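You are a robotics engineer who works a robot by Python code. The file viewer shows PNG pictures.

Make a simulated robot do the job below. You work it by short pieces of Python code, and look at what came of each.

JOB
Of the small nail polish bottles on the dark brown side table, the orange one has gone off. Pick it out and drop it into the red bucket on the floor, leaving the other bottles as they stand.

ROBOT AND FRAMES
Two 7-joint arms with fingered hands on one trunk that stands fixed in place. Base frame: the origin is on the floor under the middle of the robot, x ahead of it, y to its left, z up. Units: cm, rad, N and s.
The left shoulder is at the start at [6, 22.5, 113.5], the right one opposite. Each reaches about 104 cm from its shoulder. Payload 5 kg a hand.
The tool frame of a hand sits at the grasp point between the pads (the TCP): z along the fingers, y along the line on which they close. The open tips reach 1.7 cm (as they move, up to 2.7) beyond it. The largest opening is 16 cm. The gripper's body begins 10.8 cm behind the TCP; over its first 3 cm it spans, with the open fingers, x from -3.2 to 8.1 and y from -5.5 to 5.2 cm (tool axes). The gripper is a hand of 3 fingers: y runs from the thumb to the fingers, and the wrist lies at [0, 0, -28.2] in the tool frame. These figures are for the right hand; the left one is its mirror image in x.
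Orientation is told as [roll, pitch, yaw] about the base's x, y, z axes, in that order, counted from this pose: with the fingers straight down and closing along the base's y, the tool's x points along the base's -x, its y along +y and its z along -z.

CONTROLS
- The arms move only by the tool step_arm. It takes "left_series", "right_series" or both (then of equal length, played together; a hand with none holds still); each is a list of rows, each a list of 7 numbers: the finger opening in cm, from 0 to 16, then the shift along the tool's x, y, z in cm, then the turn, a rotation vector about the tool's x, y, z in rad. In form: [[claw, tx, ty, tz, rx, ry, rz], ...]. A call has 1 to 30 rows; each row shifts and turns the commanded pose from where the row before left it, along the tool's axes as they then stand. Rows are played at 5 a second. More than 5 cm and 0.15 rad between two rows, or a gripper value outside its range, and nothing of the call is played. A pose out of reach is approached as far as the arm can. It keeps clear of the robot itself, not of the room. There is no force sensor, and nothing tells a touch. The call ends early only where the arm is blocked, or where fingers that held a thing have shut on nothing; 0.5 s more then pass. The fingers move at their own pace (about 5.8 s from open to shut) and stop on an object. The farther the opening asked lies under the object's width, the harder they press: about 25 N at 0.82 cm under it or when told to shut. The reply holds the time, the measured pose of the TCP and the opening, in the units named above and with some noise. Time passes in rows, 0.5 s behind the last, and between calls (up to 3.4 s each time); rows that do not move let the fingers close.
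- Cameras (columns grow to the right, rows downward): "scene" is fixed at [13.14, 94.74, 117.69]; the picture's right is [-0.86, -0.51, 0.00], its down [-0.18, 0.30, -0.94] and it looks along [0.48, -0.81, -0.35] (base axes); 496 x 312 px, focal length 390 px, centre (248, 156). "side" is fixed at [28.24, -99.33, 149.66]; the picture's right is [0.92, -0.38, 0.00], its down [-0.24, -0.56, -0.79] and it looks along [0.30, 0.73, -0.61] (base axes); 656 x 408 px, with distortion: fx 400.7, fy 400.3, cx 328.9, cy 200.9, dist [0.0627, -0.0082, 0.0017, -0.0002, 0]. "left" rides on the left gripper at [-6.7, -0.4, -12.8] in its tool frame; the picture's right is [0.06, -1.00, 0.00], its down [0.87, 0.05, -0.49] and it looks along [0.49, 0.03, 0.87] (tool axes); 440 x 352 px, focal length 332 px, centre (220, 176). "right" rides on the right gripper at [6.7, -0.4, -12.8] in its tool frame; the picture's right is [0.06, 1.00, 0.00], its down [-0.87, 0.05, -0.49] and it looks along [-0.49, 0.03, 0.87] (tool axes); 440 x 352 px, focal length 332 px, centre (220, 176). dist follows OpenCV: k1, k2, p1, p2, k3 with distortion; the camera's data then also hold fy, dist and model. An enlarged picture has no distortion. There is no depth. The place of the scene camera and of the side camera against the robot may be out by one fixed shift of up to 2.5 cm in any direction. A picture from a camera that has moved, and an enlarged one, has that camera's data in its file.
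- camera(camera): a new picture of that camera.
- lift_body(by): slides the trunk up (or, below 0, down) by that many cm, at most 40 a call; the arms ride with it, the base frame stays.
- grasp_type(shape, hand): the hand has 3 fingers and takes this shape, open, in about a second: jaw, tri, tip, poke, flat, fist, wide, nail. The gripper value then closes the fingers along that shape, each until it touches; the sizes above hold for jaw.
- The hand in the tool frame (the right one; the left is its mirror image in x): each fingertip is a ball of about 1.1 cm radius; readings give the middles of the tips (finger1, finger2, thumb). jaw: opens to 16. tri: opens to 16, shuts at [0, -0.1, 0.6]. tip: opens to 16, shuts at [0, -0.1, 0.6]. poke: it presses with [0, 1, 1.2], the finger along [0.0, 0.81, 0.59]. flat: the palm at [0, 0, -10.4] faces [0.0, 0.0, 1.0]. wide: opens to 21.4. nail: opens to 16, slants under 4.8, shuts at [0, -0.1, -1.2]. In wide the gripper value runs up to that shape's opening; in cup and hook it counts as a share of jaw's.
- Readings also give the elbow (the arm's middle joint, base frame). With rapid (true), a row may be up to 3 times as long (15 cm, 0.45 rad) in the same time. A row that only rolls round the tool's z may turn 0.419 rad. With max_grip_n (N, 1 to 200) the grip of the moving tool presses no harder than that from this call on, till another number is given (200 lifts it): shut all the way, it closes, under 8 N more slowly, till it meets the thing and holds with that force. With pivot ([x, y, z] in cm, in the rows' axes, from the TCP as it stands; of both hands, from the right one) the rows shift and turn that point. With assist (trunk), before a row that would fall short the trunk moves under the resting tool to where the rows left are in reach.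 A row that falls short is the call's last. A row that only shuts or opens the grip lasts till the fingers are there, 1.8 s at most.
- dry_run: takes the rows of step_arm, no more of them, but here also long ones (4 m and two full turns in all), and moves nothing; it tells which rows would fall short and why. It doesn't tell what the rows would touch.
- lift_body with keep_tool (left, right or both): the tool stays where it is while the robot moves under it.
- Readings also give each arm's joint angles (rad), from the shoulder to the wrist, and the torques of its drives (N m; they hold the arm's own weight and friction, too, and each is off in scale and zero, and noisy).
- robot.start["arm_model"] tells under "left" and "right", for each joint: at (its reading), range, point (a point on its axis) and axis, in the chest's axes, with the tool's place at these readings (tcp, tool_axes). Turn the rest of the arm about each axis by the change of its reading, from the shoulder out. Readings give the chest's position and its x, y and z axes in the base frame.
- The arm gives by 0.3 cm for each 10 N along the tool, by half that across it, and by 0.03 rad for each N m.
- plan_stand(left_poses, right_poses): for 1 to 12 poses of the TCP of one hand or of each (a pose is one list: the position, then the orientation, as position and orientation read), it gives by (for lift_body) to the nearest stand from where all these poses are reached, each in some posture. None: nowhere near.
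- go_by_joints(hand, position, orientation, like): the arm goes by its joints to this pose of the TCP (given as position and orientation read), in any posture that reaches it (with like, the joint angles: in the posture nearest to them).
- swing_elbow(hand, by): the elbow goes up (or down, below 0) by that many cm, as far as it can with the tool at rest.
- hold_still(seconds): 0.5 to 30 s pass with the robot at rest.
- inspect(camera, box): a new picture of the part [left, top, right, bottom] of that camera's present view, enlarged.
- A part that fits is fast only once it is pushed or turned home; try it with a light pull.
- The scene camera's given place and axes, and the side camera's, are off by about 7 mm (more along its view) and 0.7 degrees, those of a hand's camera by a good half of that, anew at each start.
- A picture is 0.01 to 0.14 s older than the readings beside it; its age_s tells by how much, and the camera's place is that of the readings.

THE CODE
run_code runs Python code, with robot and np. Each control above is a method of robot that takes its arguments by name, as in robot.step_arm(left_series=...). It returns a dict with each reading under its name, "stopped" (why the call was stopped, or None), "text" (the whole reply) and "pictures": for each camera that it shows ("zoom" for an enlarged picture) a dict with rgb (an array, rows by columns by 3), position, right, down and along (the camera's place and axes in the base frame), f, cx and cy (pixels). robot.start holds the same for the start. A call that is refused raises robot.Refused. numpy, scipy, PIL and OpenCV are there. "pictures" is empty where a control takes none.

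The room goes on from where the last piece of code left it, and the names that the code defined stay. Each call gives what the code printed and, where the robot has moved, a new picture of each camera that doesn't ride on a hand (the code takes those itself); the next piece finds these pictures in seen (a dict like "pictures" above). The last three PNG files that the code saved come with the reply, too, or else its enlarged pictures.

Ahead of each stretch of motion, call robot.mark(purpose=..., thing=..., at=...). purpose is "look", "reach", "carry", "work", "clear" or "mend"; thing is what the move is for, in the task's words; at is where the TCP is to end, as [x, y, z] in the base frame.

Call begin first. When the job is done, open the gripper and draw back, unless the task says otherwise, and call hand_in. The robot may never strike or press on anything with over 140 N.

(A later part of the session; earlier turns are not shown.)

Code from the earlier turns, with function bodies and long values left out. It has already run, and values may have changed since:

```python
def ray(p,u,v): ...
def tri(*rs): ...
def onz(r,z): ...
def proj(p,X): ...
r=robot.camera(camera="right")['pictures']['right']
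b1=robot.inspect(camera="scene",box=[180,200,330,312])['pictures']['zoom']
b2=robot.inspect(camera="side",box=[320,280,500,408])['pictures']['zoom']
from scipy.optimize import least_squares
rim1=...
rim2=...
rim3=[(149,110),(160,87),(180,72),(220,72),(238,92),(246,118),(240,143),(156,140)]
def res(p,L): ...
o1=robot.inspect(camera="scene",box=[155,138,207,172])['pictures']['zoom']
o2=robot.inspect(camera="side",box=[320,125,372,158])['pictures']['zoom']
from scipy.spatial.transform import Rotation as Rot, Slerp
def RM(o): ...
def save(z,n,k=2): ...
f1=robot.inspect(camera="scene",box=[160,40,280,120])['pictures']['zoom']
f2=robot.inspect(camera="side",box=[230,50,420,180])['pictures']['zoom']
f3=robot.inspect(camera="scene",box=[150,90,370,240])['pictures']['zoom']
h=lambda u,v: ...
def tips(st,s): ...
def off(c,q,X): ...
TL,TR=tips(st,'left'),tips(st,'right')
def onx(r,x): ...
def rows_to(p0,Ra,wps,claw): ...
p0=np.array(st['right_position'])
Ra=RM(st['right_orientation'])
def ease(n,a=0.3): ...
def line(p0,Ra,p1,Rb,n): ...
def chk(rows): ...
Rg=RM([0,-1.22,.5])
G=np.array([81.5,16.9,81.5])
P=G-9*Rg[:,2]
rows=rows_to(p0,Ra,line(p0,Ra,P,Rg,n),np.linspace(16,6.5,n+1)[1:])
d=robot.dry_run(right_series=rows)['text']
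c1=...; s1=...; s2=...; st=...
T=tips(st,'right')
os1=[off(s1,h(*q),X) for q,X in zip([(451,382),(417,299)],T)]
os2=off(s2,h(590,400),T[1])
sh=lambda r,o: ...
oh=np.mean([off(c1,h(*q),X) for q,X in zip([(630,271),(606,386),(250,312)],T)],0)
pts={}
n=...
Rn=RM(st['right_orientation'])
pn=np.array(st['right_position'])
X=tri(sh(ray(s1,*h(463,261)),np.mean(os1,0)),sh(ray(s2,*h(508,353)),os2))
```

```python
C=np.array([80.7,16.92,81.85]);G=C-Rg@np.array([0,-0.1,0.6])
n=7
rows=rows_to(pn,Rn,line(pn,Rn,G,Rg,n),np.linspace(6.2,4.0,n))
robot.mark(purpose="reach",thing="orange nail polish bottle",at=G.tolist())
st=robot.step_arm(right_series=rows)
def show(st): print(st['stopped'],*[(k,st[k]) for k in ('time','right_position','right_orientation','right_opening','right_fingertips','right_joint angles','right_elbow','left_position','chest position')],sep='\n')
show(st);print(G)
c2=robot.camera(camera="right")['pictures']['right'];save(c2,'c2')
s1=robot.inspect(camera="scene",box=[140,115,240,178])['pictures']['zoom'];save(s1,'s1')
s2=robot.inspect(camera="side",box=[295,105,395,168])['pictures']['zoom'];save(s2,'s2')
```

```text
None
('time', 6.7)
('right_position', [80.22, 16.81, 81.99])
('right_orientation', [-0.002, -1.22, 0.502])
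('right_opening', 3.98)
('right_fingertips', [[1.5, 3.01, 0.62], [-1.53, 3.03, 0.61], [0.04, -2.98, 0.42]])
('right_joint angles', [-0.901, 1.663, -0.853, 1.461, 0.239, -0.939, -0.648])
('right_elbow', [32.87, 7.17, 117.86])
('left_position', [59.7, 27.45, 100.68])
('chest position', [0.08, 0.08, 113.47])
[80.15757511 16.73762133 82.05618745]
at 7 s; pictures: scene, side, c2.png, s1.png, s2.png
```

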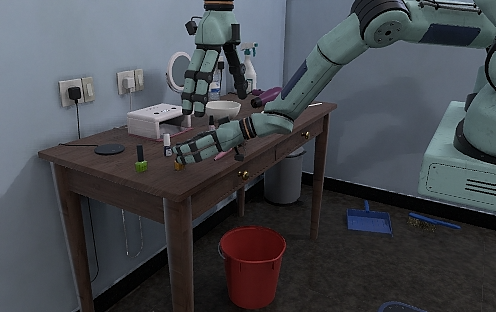

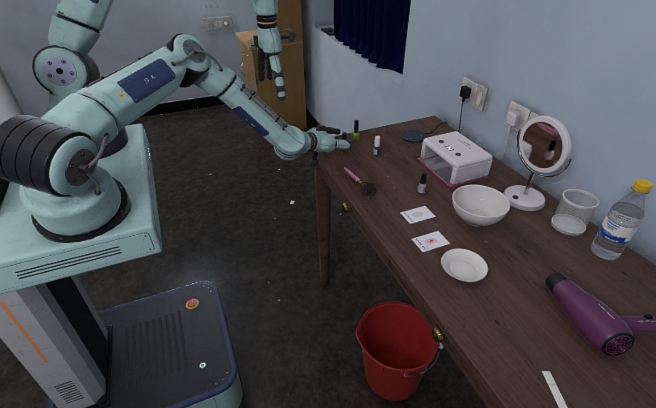

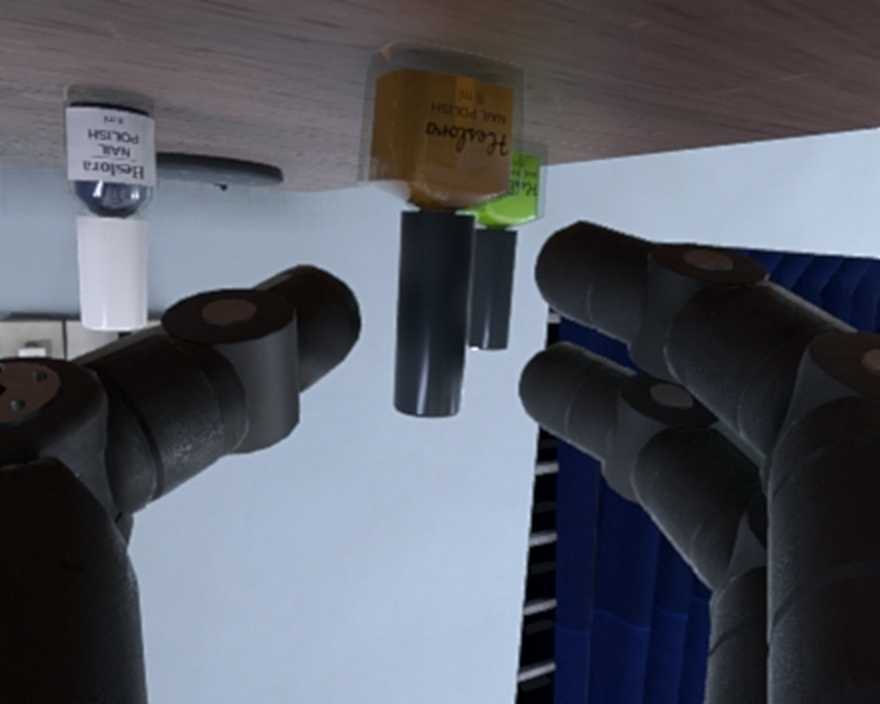

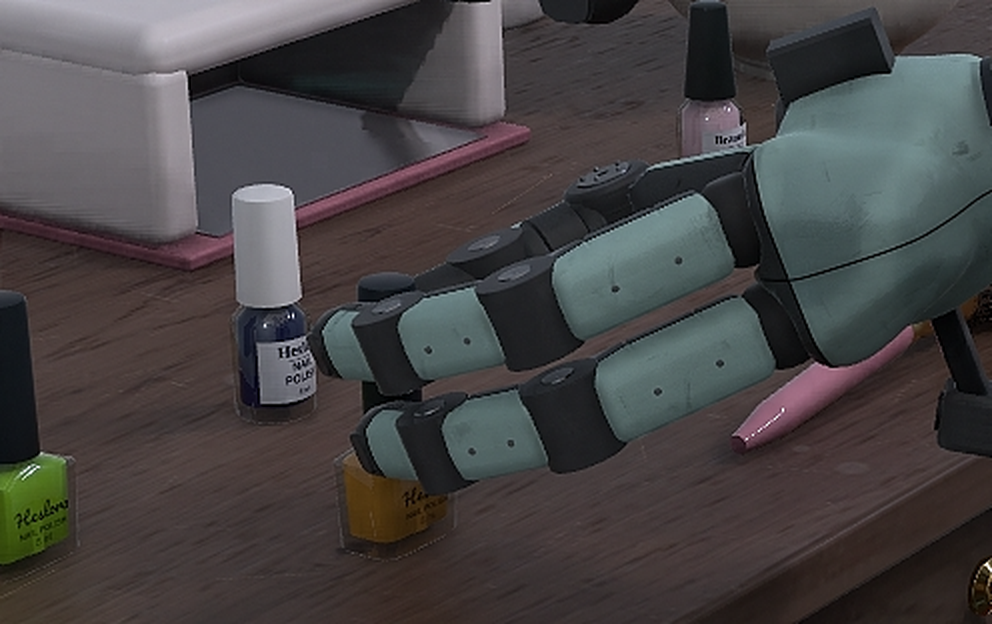

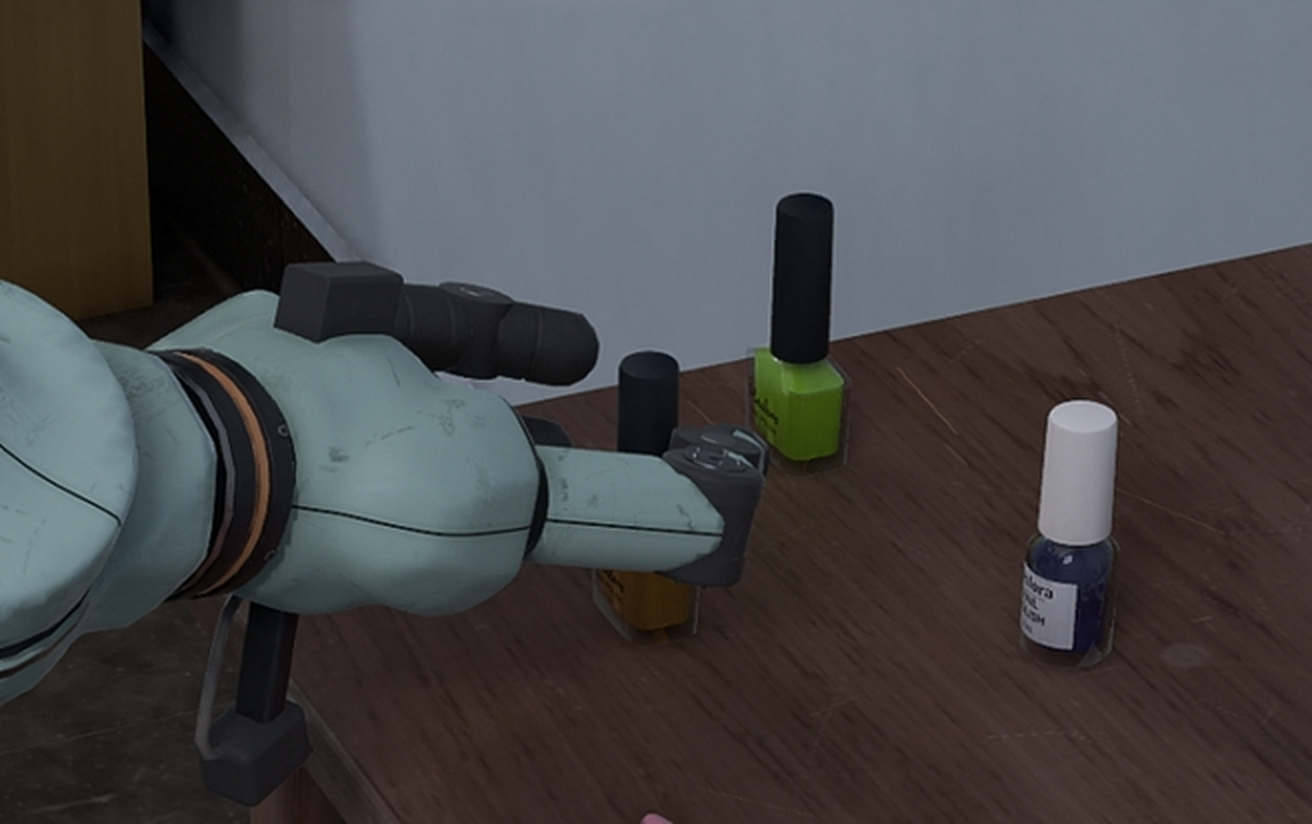

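```python
Rn=RM(st['right_orientation']);pn=np.array(st['right_position']);T=tips(st,'right');print(T)
print([proj(c2,X)*2 for X in T])
o_s=np.mean([off(s1,h(*q),X) for q,X in zip([(388,439),(346,343)],T)],0);o_d=off(s2,h(560,348),T[1]);print(o_s,o_d)
for n,a,b in [('cap top',(451,275),(426,411)),('cap bot',(458,135),(438,213)),('corner',(511,38),(514,88)),('corner2',(438,33),(403,68))]:
    X=tri(sh(ray(c1,*h(*a)),oh),sh(ray(c2,*h(*b)),oh));print(n,X,(Rn.T@(X[0]-pn)).round(2))
for rs in ([sh(ray(s1,*h(387,283)),o_s)],[sh(ray(s2,*h(649,366)),o_d)]):
    X=tri(sh(ray(c2,*h(426,411)),oh),*rs);print(X,(Rn.T@(X[0]-pn-np.array([0,0,2.1]))).round(2))
```

```text
[[78.83573804 19.48238934 80.36622228]
 [79.73068508 19.99646538 83.21511604]
 [81.98311864 14.37741541 81.81015323]]
[array([584.4, 268.2]), array([563.4, 387.8]), array([304. , 317.8])]
[-0.01 -0.34  0.68] [-0.97  1.53  1.89]
cap top (array([80.66, 16.97, 83.89]), [0.03, 0.03]) [-1.94 -0.07 -0.22]
cap bot (array([80.79, 17.02, 79.46]), [0.0, 0.0]) [ 2.17 -0.09  1.43]
corner (array([76.31, 15.66, 77.8 ]), [0.02, 0.02]) [ 5.3   0.87 -2.3 ]
corner2 (array([79.87, 15.57, 76.89]), [0.01, 0.01]) [ 5.1  -0.92  0.91]
(array([80.72, 16.99, 83.86]), [0.04, 0.04]) [ 0.04 -0.08  0.57]
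(array([80.99, 17.05, 83.92]), [0.08, 0.08]) [-0.11 -0.16  0.8 ]
at 7 s; pictures: none, as the robot has not moved
```

```python
robot.mark(purpose="reach",thing="orange nail polish bottle",at=pn.tolist())
st=robot.step_arm(right_series=[[0,0,0,0,0,0,0]],max_grip_n=12);show(st)
c3=robot.camera(camera="right")['pictures']['right'];save(c3,'c3')
s1=robot.inspect(camera="scene",box=[140,115,240,178])['pictures']['zoom'];save(s1,'s1')
s2=robot.inspect(camera="side",box=[295,105,395,168])['pictures']['zoom'];save(s2,'s2')
```

```text
None
('time', 8.5)
('right_position', [80.22, 16.8, 82.0])
('right_orientation', [-0.002, -1.22, 0.502])
('right_opening', 1.24)
('right_fingertips', [[1.47, 1.44, 0.64], [-1.52, 1.53, 0.6], [0.06, -1.72, 0.38]])
('right_joint angles', [-0.901, 1.662, -0.855, 1.463, 0.239, -0.939, -0.648])
('right_elbow', [32.87, 7.17, 117.86])
('left_position', [59.7, 27.45, 100.67])
('chest position', [0.09, 0.08, 113.47])
at 9 s; pictures: scene, side, c3.png, s1.png, s2.png
```

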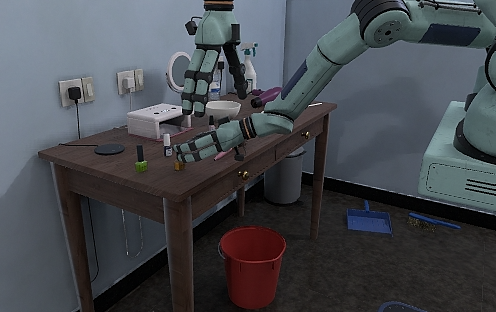

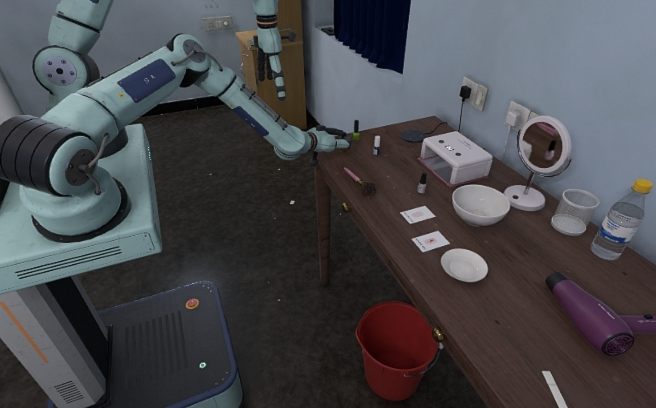

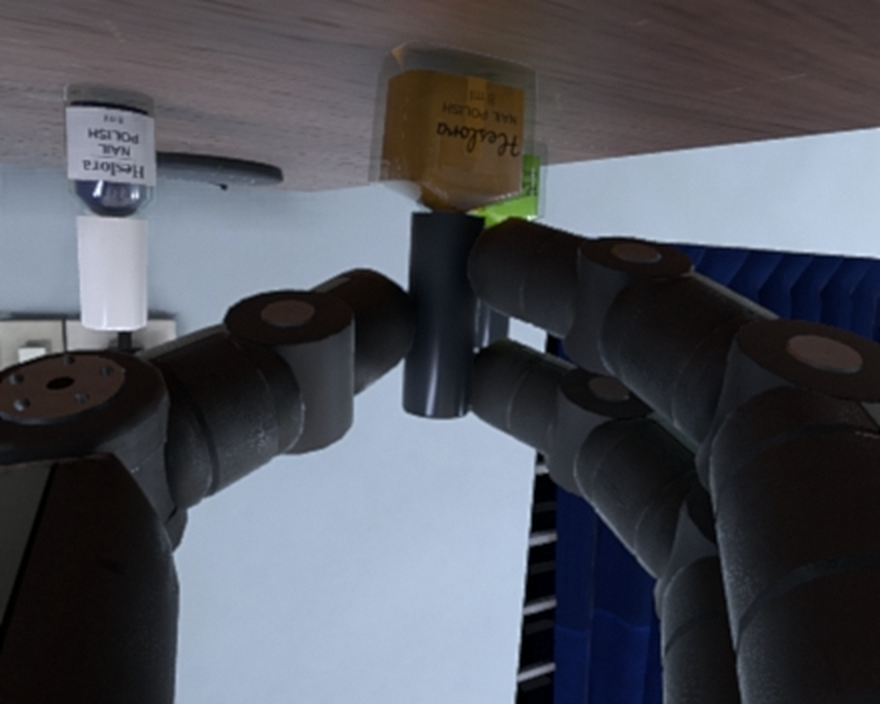

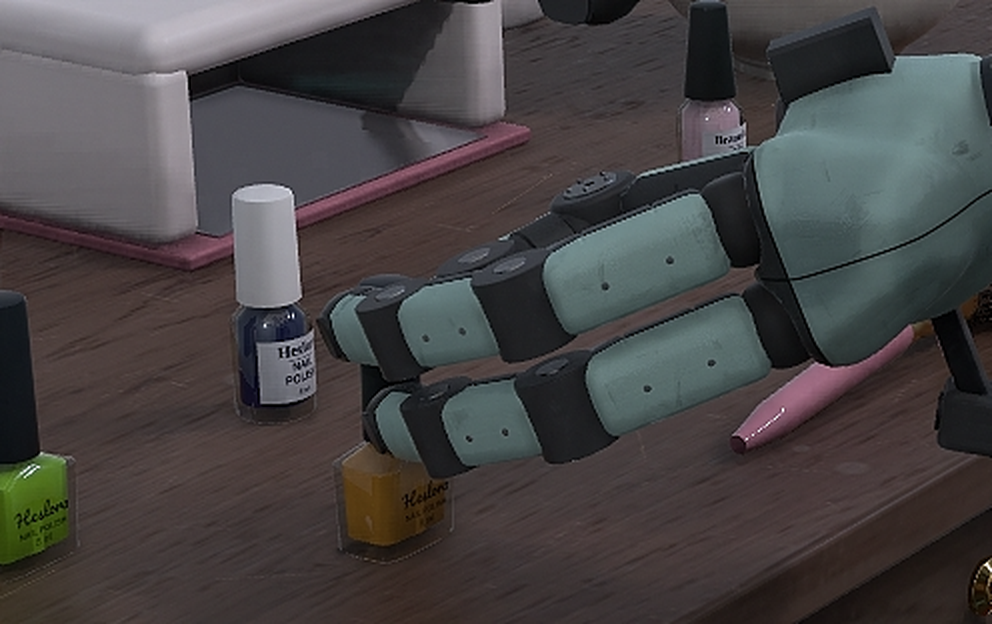

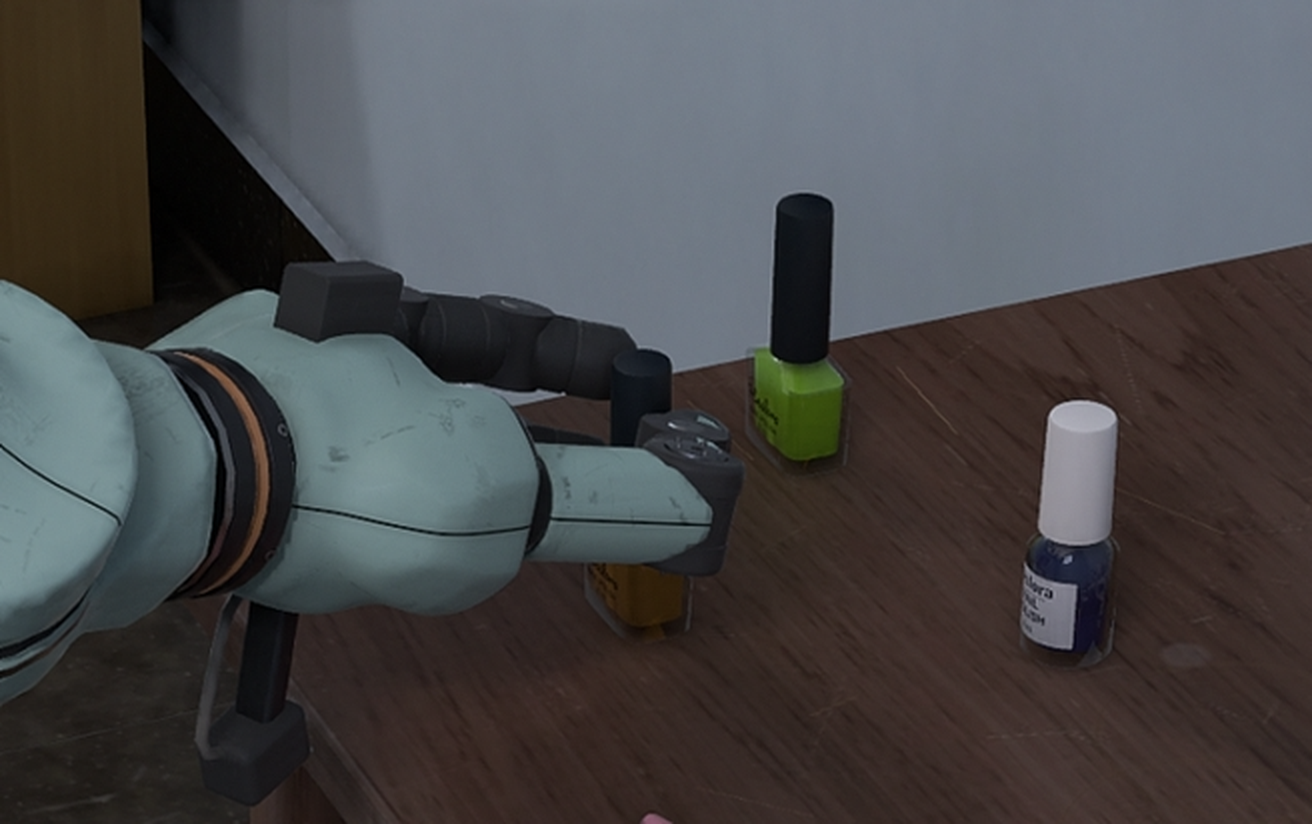

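```python
from scipy.interpolate import BSpline
def spline(ctrl,n):
    c=np.array(ctrl,float);k=min(3,len(c)-1)
    t=np.r_[[0]*k,np.linspace(0,1,len(c)-k+1),[1]*k];B=BSpline(t,c,k)
    u=np.linspace(0,1,1000);Q=B(u);ds=np.linalg.norm(np.diff(Q*np.array([1,1,1,20,20,20]),axis=0),axis=1)
    s=np.r_[0,np.cumsum(ds)];s/=s[-1]
    return [(q[:3],RM(q[3:])) for q in B(np.interp(ease(n),s,u))]
def res2(p):
    out=[]
    for c,Q,o in ((b1,rim1,np.array([0,-.3,.7])),(b2,rim2,np.array([-.7,1.6,1.0])),(r,rim3,np.zeros(3))):
        for q in Q:
            a,d=sh(ray(c,*q),o);X=a+d*(p[2]-a[2])/d[2];out.append(np.hypot(*(X[:2]-p[:2]))-p[3])
    return out
s=least_squares(res2,[83,-28,25,14]);print(s.x,np.round(s.fun,1))
cur=lambda st:[*st['right_position'],*st['right_orientation']]
Rn=RM(st['right_orientation']);pn=np.array(st['right_position'])
A=[61,-24,84,0,-.95,0.03]
w1=spline([cur(st),[80,16.7,88,0,-1.22,.5],[70,10,90,0,-1.15,.45],[61,-6,89,0,-1.0,.22],A],22)
w2=spline([A,[61,-26,70,0,-.95,0],[70,-28,66,0,-.95,0],[81,-28.5,66,0,-.9,0],[83,-28.5,61,0,-.85,0]],8)
for q,R in w1+w2: print(q.round(1),(q+R@[9.3,0,-13]).round(1),(q+R@[0,0,-28.2]).round(1))
rows1=rows_to(pn,Rn,w1,0);print(chk(rows1))
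print(robot.dry_run(right_series=rows_to(pn,Rn,w1+w2,0))['text'])
```

```text
[ 82.91513323 -28.34191598  25.45655712  14.23906125] [-0.2  0.5  0.9  0.6 -0.1 -0.5 -0.7  0.1 -0.2 -0.1 -0.1 -0.5  0.6 -0.5
 -0.6 -0.8 -0.6 -0.5  0.2  0.3  0.1  0.2  0.3  0.3  0.3 -0.7 -0.7 -0.
  1.3  0.6  0.6  0.9 -0.7]
[80.2 16.8 82.4] [66.7  9.4 78.1] [57.   4.1 92.1]
[80.1 16.7 83.4] [66.5  9.3 79.2] [56.8  4.  93.1]
[79.6 16.4 85. ] [66.   9.  80.8] [56.3  3.8 94.8]
[78.4 15.5 86.7] [64.7  8.2 82.6] [55.1  3.1 96.7]
[76.6 14.  88. ] [62.8  6.9 84.1] [53.3  2.  98.4]
[74.5 12.2 88.7] [60.5  5.3 85.1] [51.1  0.7 99.6]
[72.4 10.1 89.1] [58.2  3.5 85.8] [ 49.   -0.8 100.5]
[70.4  7.8 89.2] [56.   1.6 86.4] [ 47.   -2.3 101.2]
[68.5  5.5 89.3] [53.9 -0.3 86.8] [ 45.1  -3.8 101.9]
[66.9  3.  89.2] [52.  -2.3 87.1] [ 43.4  -5.4 102.4]
[65.5  0.4 89.1] [50.4 -4.4 87.2] [ 42.   -7.1 102.7]
[64.3 -2.3 88.8] [49.  -6.6 87.2] [ 40.8  -9.  102.9]
[63.4 -5.  88.4] [47.9 -8.9 87.1] [ 39.9 -10.9 102.9]
[62.6 -7.9 87.9] [ 47.  -11.2  86.9] [ 39.2 -12.9 102.8]
[ 62.  -10.7  87.3] [ 46.3 -13.5  86.5] [ 38.7 -14.9 102.6]
[ 61.6 -13.6  86.7] [ 45.8 -15.9  86.1] [ 38.3 -17.  102.2]
[ 61.3 -16.4  86. ] [ 45.4 -18.2  85.6] [ 38.1 -19.  101.8]
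[ 61.1 -18.9  85.4] [ 45.2 -20.3  85.1] [ 38.  -20.9 101.4]
[ 61.  -21.   84.8] [ 45.1 -22.   84.7] [ 38.  -22.5 101. ]
[ 61.  -22.7  84.4] [ 45.  -23.4  84.3] [ 38.  -23.7 100.7]
[ 61.  -23.7  84.1] [ 45.  -24.2  84.1] [ 38.1 -24.4 100.5]
[ 61. -24.  84.] [ 45.  -24.5  84. ] [ 38.1 -24.7 100.4]
[ 61.  -24.3  82.2] [ 45.  -24.7  82.2] [ 38.1 -24.9  98.6]
[ 61.4 -25.   77.4] [ 45.4 -25.3  77.4] [ 38.5 -25.4  93.8]
[ 63.1 -26.   72. ] [ 47.1 -26.1  72. ] [ 40.1 -26.2  88.4]
[ 67.1 -27.1  68. ] [ 51.1 -27.1  68.1] [ 44.3 -27.1  84.5]
[ 72.7 -27.9  66.6] [ 56.7 -27.9  66.9] [ 50.1 -27.9  83.4]
[ 78.4 -28.3  65.3] [ 62.4 -28.3  66. ] [ 56.2 -28.3  82.8]
[ 82.1 -28.5  62.6] [ 66.2 -28.5  63.9] [ 60.6 -28.5  80.8]
[ 83.  -28.5  61. ] [ 67.1 -28.5  62.6] [ 61.8 -28.5  79.6]
(np.float64(2.99), np.float64(0.039))
every row is in reach
right fingertips at the last pose, as now bent (base frame): [[82.3, -27.1, 59.3], [84.3, -27.0, 61.6], [83.2, -30.3, 60.5]]
at 9 s; pictures: scene, side
```

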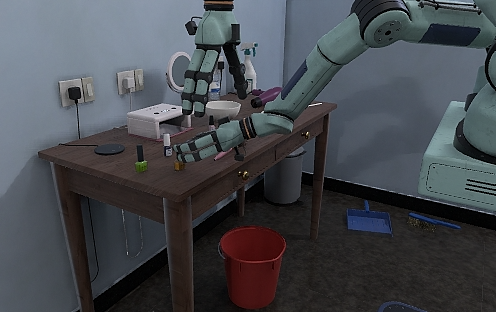

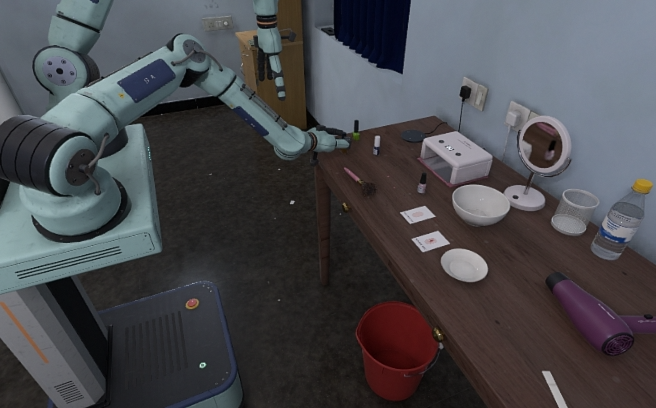

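```python
robot.mark(purpose="carry",thing="orange nail polish bottle",at=A[:3])
st=robot.step_arm(right_series=rows1);show(st)
c4=robot.camera(camera="right")['pictures']['right'];save(c4,'c4')
s1=robot.inspect(camera="scene",box=[120,110,230,185])['pictures']['zoom'];save(s1,'s1',1)
```

```text
None
('time', 13.3)
('right_position', [60.93, -24.21, 83.96])
('right_orientation', [0.005, -0.954, 0.025])
('right_opening', 1.17)
('right_fingertips', [[1.54, 1.33, 0.5], [-1.52, 1.53, 0.6], [0.06, -1.72, 0.38]])
('right_joint angles', [-0.682, 1.292, -0.99, 2.409, 0.188, -1.435, -0.494])
('right_elbow', [38.44, -4.56, 129.36])
('left_position', [59.71, 27.42, 100.68])
('chest position', [-0.05, 0.06, 113.44])
at 13 s; pictures: scene, side, c4.png, s1.png
```

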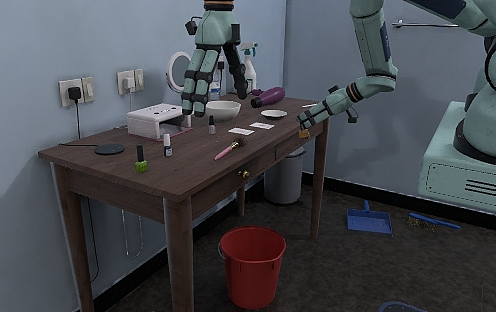

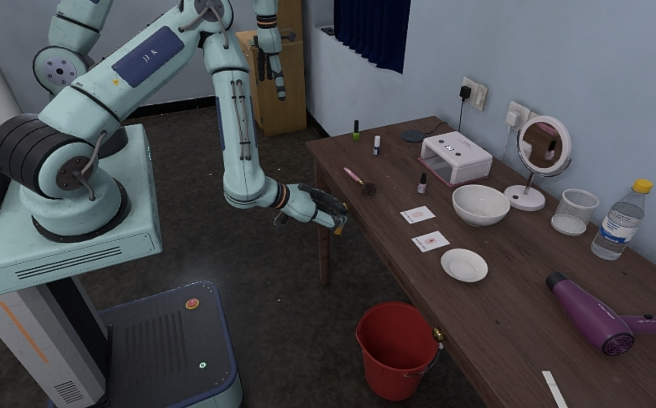

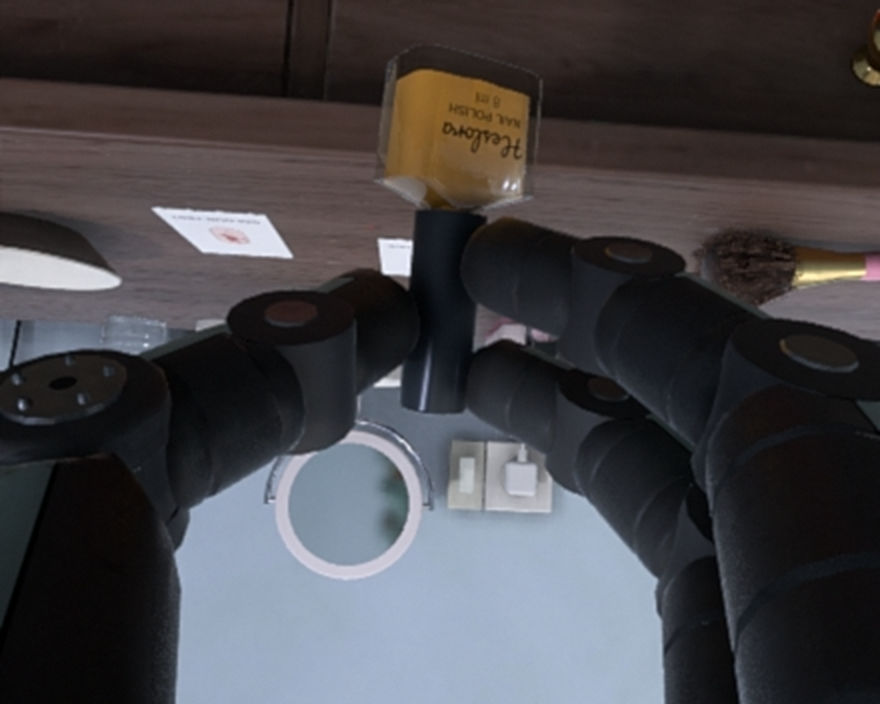

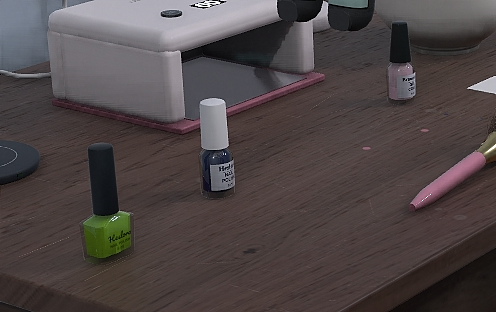

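```python
robot.mark(purpose="carry",thing="orange nail polish bottle",at=[61,-24.2,54])
st=robot.lift_body(by=-30);show(st)
Rn=RM(st['right_orientation']);pn=np.array(st['right_position'])
D=[83.3,-28.4,28.5,0,-.76,0]
w2=spline([cur(st),[63,-26,43,0,-.95,0.01],[71,-28,37.5,0,-.9,0],[81,-28.4,35,0,-.82,0],D],16)
for q,R in w2: print(q.round(1),(q+R@[9.3,0,-13]).round(1),(q+R@[0,0,-28.2]).round(1))
rows2=rows_to(pn,Rn,w2,0);print(chk(rows2));print(robot.dry_run(right_series=rows2)['text'])
c5=robot.camera(camera="right")['pictures']['right'];save(c5,'c5')
```

```text
None
('time', 17.5)
('right_position', [60.88, -24.12, 54.1])
('right_orientation', [0.003, -0.954, 0.026])
('right_opening', 1.09)
('right_fingertips', [[1.55, 1.43, 0.65], [-1.52, 1.53, 0.6], [-0.09, -1.61, 0.44]])
('right_joint angles', [-0.686, 1.299, -0.991, 2.407, 0.19, -1.436, -0.487])
('right_elbow', [38.34, -4.69, 99.58])
('left_position', [59.77, 27.39, 70.67])
('chest position', [0.11, 0.01, 83.62])
[ 61.  -24.2  53.6] [ 45.  -24.6  53.6] [ 38.  -24.9  70. ]
[ 61.3 -24.4  52.3] [ 45.3 -24.8  52.3] [ 38.3 -25.   68.6]
[ 61.8 -24.8  50.3] [ 45.8 -25.1  50.3] [ 38.8 -25.3  66.7]
[ 62.6 -25.3  47.8] [ 46.6 -25.5  47.8] [ 39.7 -25.7  64.2]
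[ 63.7 -25.8  45.2] [ 47.7 -26.   45.3] [ 40.9 -26.1  61.8]
[ 65.3 -26.3  42.8] [ 49.3 -26.5  43. ] [ 42.6 -26.6  59.6]
[ 67.3 -26.9  40.7] [ 51.3 -27.   41.2] [ 44.8 -27.   57.8]
[ 69.6 -27.3  39.2] [ 53.7 -27.4  39.9] [ 47.4 -27.4  56.6]
[ 72.2 -27.7  37.9] [ 56.3 -27.7  38.9] [ 50.4 -27.7  55.7]
[ 74.9 -28.   36.8] [ 59.  -28.   38.1] [ 53.4 -28.   55.1]
[ 77.5 -28.2  35.5] [ 61.6 -28.2  37.2] [ 56.4 -28.2  54.3]
[ 79.8 -28.3  33.9] [ 63.9 -28.3  36. ] [ 59.2 -28.3  53.1]
[ 81.5 -28.4  32. ] [ 65.7 -28.4  34.4] [ 61.4 -28.4  51.7]
[ 82.6 -28.4  30.2] [ 66.9 -28.4  32.9] [ 62.8 -28.4  50.3]
[ 83.1 -28.4  28.9] [ 67.4 -28.4  31.9] [ 63.6 -28.4  49.3]
[ 83.3 -28.4  28.5] [ 67.6 -28.4  31.5] [ 63.9 -28.4  48.9]
(np.float64(2.91), np.float64(0.025))
every row is in reach
right fingertips at the last pose, as now bent (base frame): [[82.5, -27.0, 26.8], [84.7, -26.8, 28.8], [83.5, -30.0, 27.9]]
at 17 s; pictures: scene, side, c5.png
```

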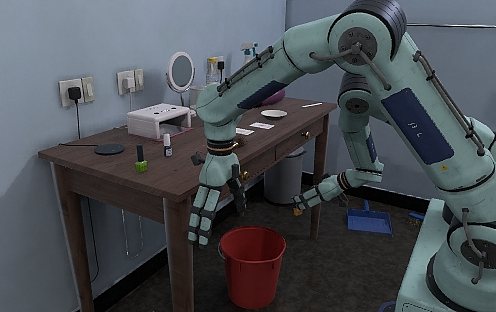

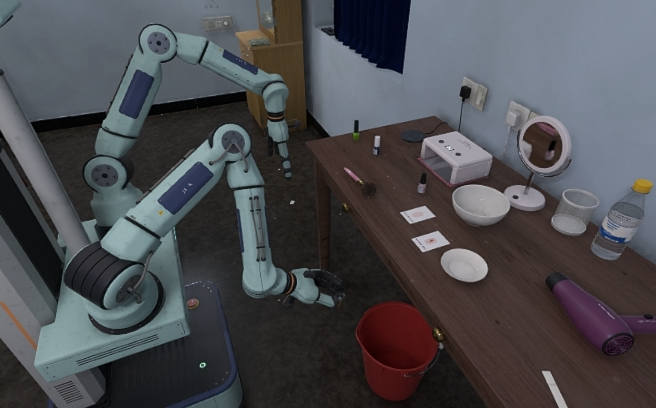

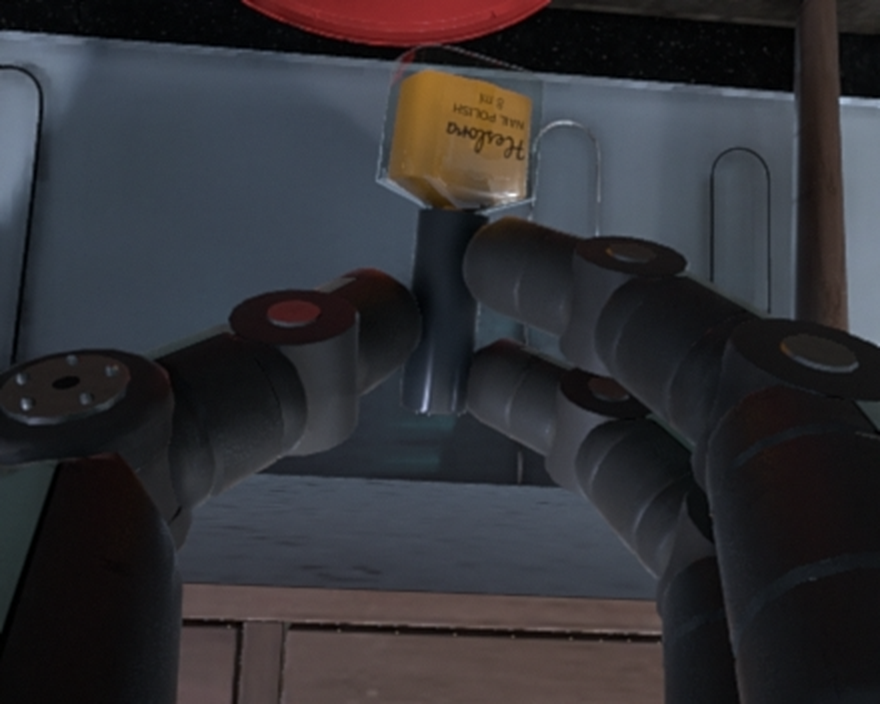

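```python
far=onx(ray(c5,*h(400,44)),97.1);print(far,onx(ray(c5,*h(440,591)),75))
if abs(far[2]-25.5)<2:
    robot.mark(purpose="carry",thing="orange nail polish bottle",at=D[:3])
    st=robot.step_arm(right_series=rows2);show(st)
    c6=robot.camera(camera="right")['pictures']['right'];save(c6,'c6')
    s1=robot.inspect(camera="scene",box=[180,180,330,312])['pictures']['zoom'];save(s1,'s1')
    s2=robot.inspect(camera="side",box=[300,270,500,408])['pictures']['zoom'];save(s2,'s2',1)
```

```text
[ 97.1 -26.3  26. ] [ 75.  -22.8  62.8]
None
('time', 21.0)
('right_position', [83.04, -28.32, 28.2])
('right_orientation', [0.003, -0.758, 0.0])
('right_opening', 1.09)
('right_fingertips', [[1.55, 1.43, 0.65], [-1.52, 1.53, 0.6], [-0.09, -1.61, 0.44]])
('right_joint angles', [-0.185, 1.751, -0.935, 1.15, -0.356, -0.579, -0.356])
('right_elbow', [44.52, -15.66, 75.77])
('left_position', [59.75, 27.41, 70.53])
('chest position', [0.01, -0.04, 83.49])
at 21 s; pictures: scene, side, c6.png, s1.png, s2.png
```

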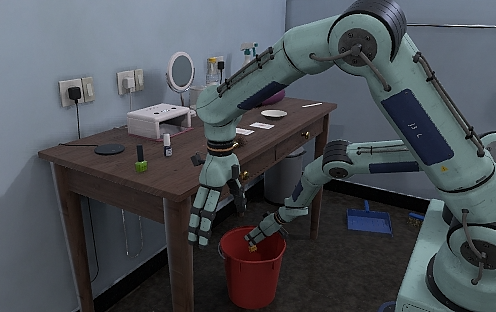

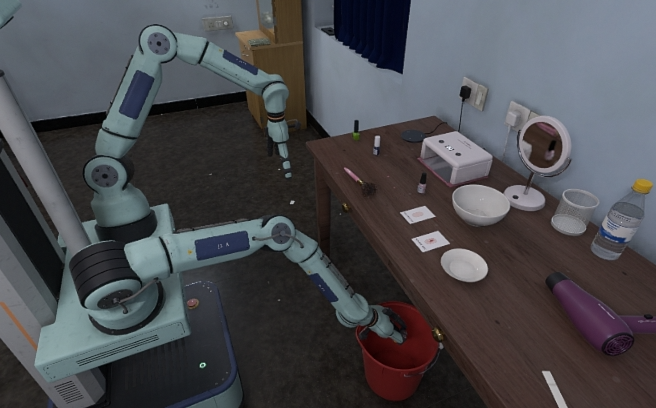

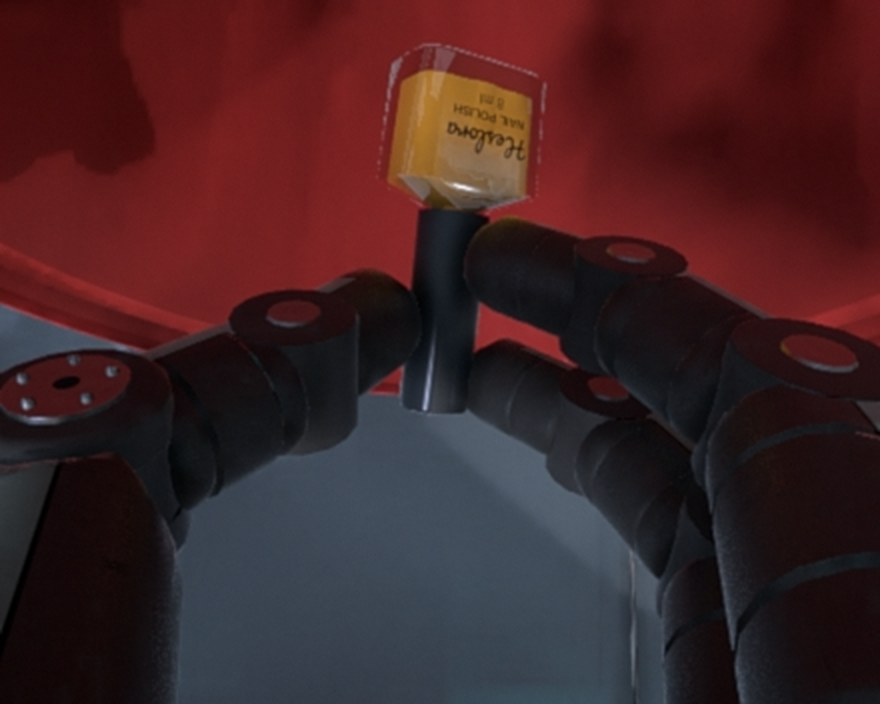

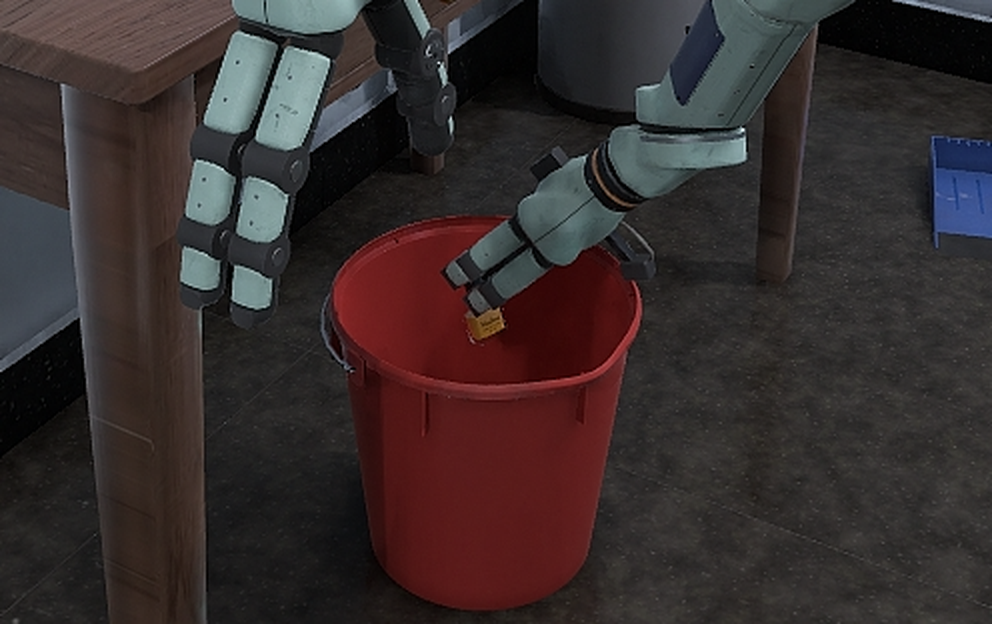

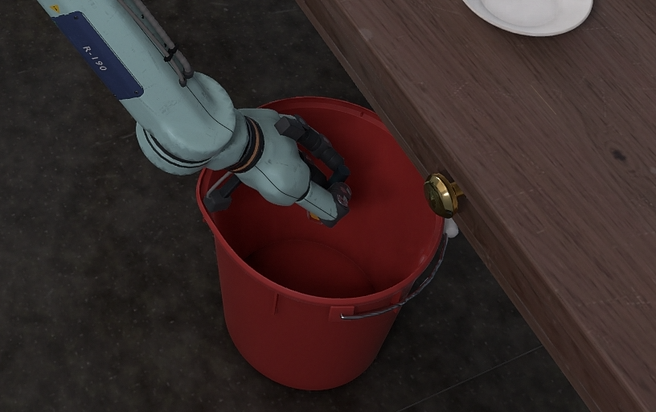

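```python
robot.mark(purpose="clear",thing="orange nail polish bottle",at=st['right_position'])
st=robot.step_arm(right_series=[[5,0,0,0,0,0,0]]);show(st)
c6=robot.camera(camera="right")['pictures']['right'];save(c6,'c6',1)
s2=robot.inspect(camera="side",box=[340,300,460,400])['pictures']['zoom'];save(s2,'s2',2)
```

```text
None
('time', 22.6)
('right_position', [83.04, -28.3, 28.23])
('right_orientation', [0.003, -0.758, 0.0])
('right_opening', 4.88)
('right_fingertips', [[1.52, 3.51, 0.69], [-1.5, 3.48, 0.68], [-0.05, -3.71, 0.57]])
('right_joint angles', [-0.185, 1.749, -0.935, 1.152, -0.354, -0.581, -0.356])
('right_elbow', [45.12, -15.15, 76.02])
('left_position', [59.74, 27.41, 70.53])
('chest position', [0.01, -0.04, 83.49])
at 23 s; pictures: scene, side, c6.png, s2.png
```

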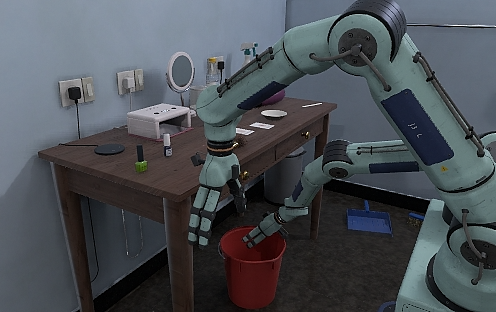

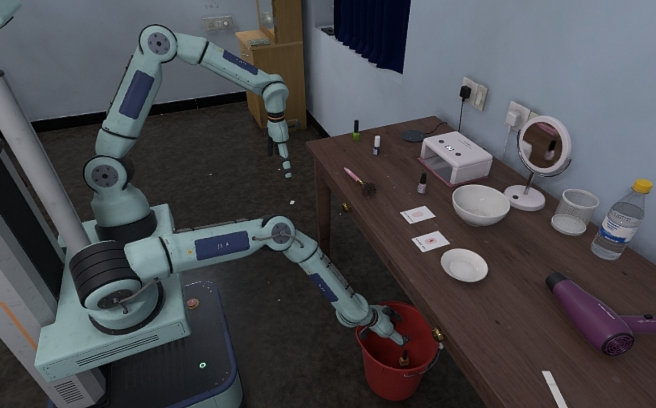

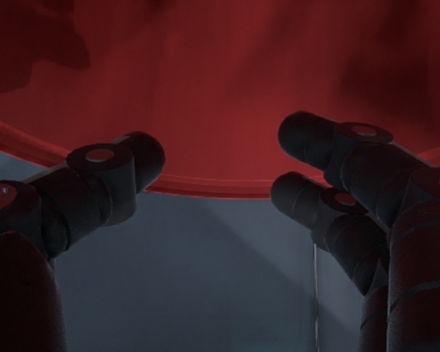

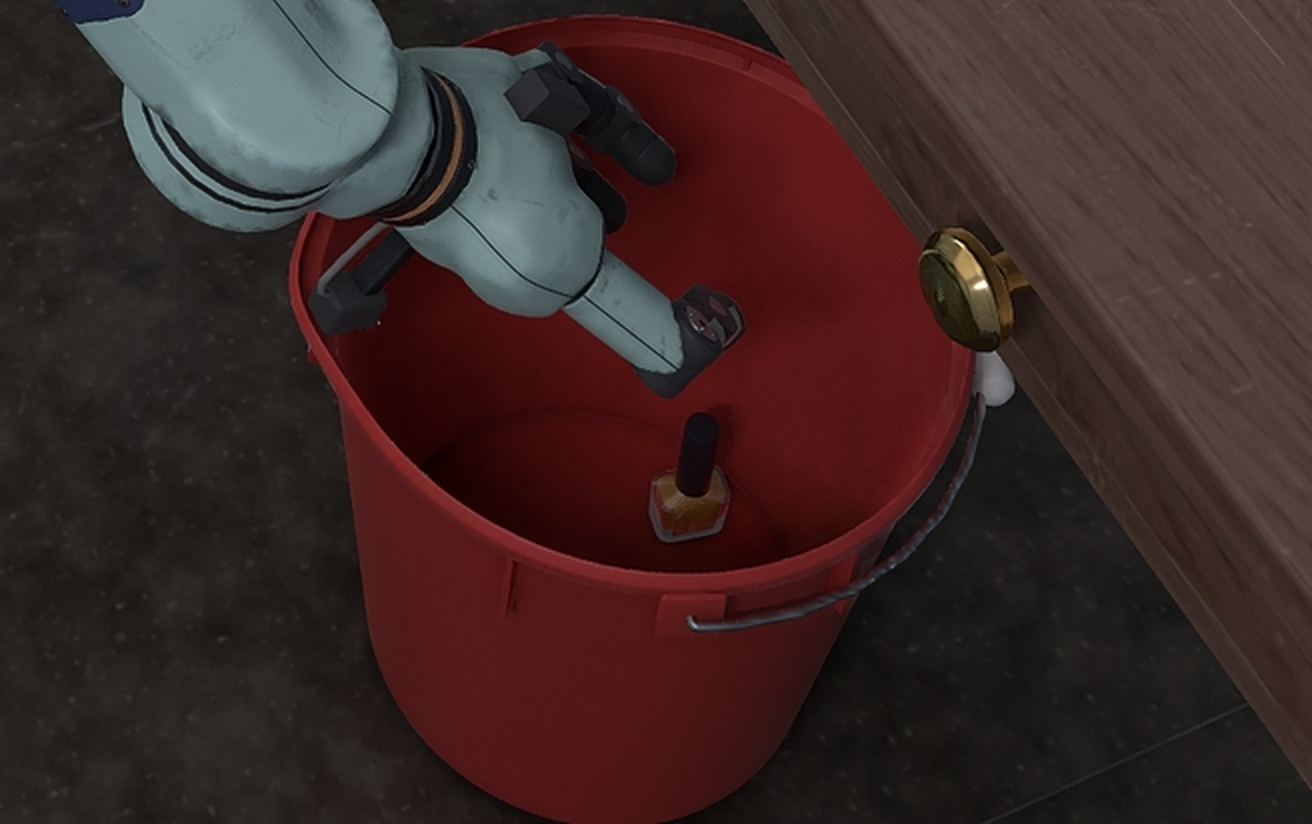

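```python
Rn=RM(st['right_orientation']);pn=np.array(st['right_position'])
E=np.array([64,-27.5,46.]);n=13
rows=rows_to(pn,Rn,line(pn,Rn,E,Rn,n),np.linspace(5,16,n+1)[1:])
d=robot.dry_run(right_series=rows)['text'];print(chk(rows),d)
if d.startswith('every row'):
    robot.mark(purpose="clear",thing="red bucket",at=E.tolist())
    st=robot.step_arm(right_series=rows);show(st)
save(robot.inspect(camera="scene",box=[120,110,230,185])['pictures']['zoom'],'e1',1)
save(robot.inspect(camera="side",box=[320,105,440,205])['pictures']['zoom'],'e2',1)
save(robot.inspect(camera="side",box=[320,280,500,408])['pictures']['zoom'],'e3',1)
```

```text
(np.float64(2.56), np.float64(0.0)) every row is in reach
right fingertips at the last pose, as now bent (base frame): [[63.6, -24.0, 44.5], [65.7, -24.0, 46.6], [64.5, -31.2, 45.7]]
None
('time', 25.7)
('right_position', [64.15, -27.48, 45.91])
('right_orientation', [0.003, -0.758, 0.0])
('right_opening', 10.96)
('right_fingertips', [[1.47, 6.77, 0.7], [-1.45, 6.75, 0.67], [0.0, -6.89, 0.43]])
('right_joint angles', [-0.56, 1.365, -0.988, 2.161, -0.099, -1.119, -0.464])
('right_elbow', [41.54, -7.04, 95.39])
('left_position', [59.74, 27.41, 70.52])
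('chest position', [-0.03, 0.05, 83.64])
at 26 s; pictures: scene, side, e1.png, e2.png, e3.png
```

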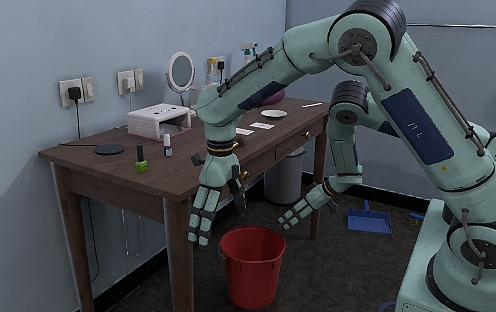

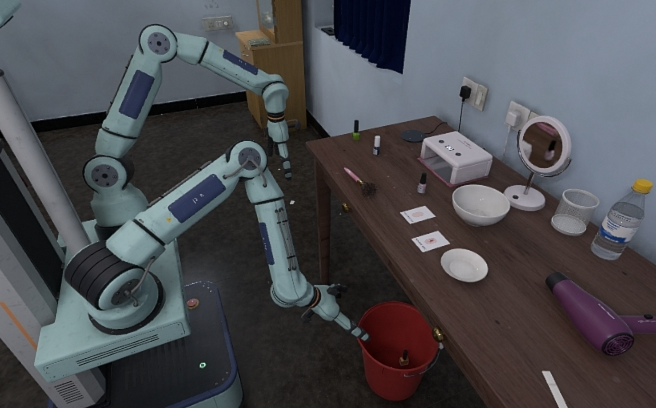

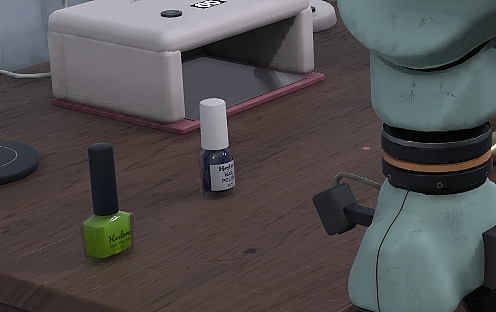

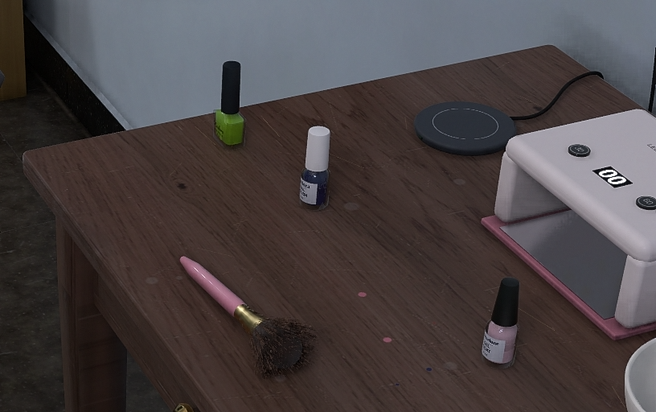

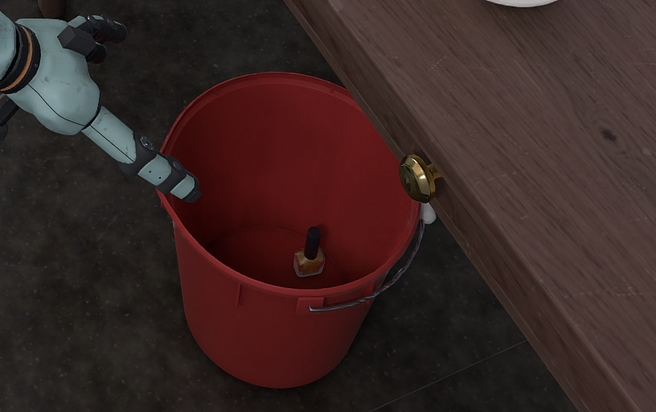

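Request:
hand_in()

```text
Handed in.
```

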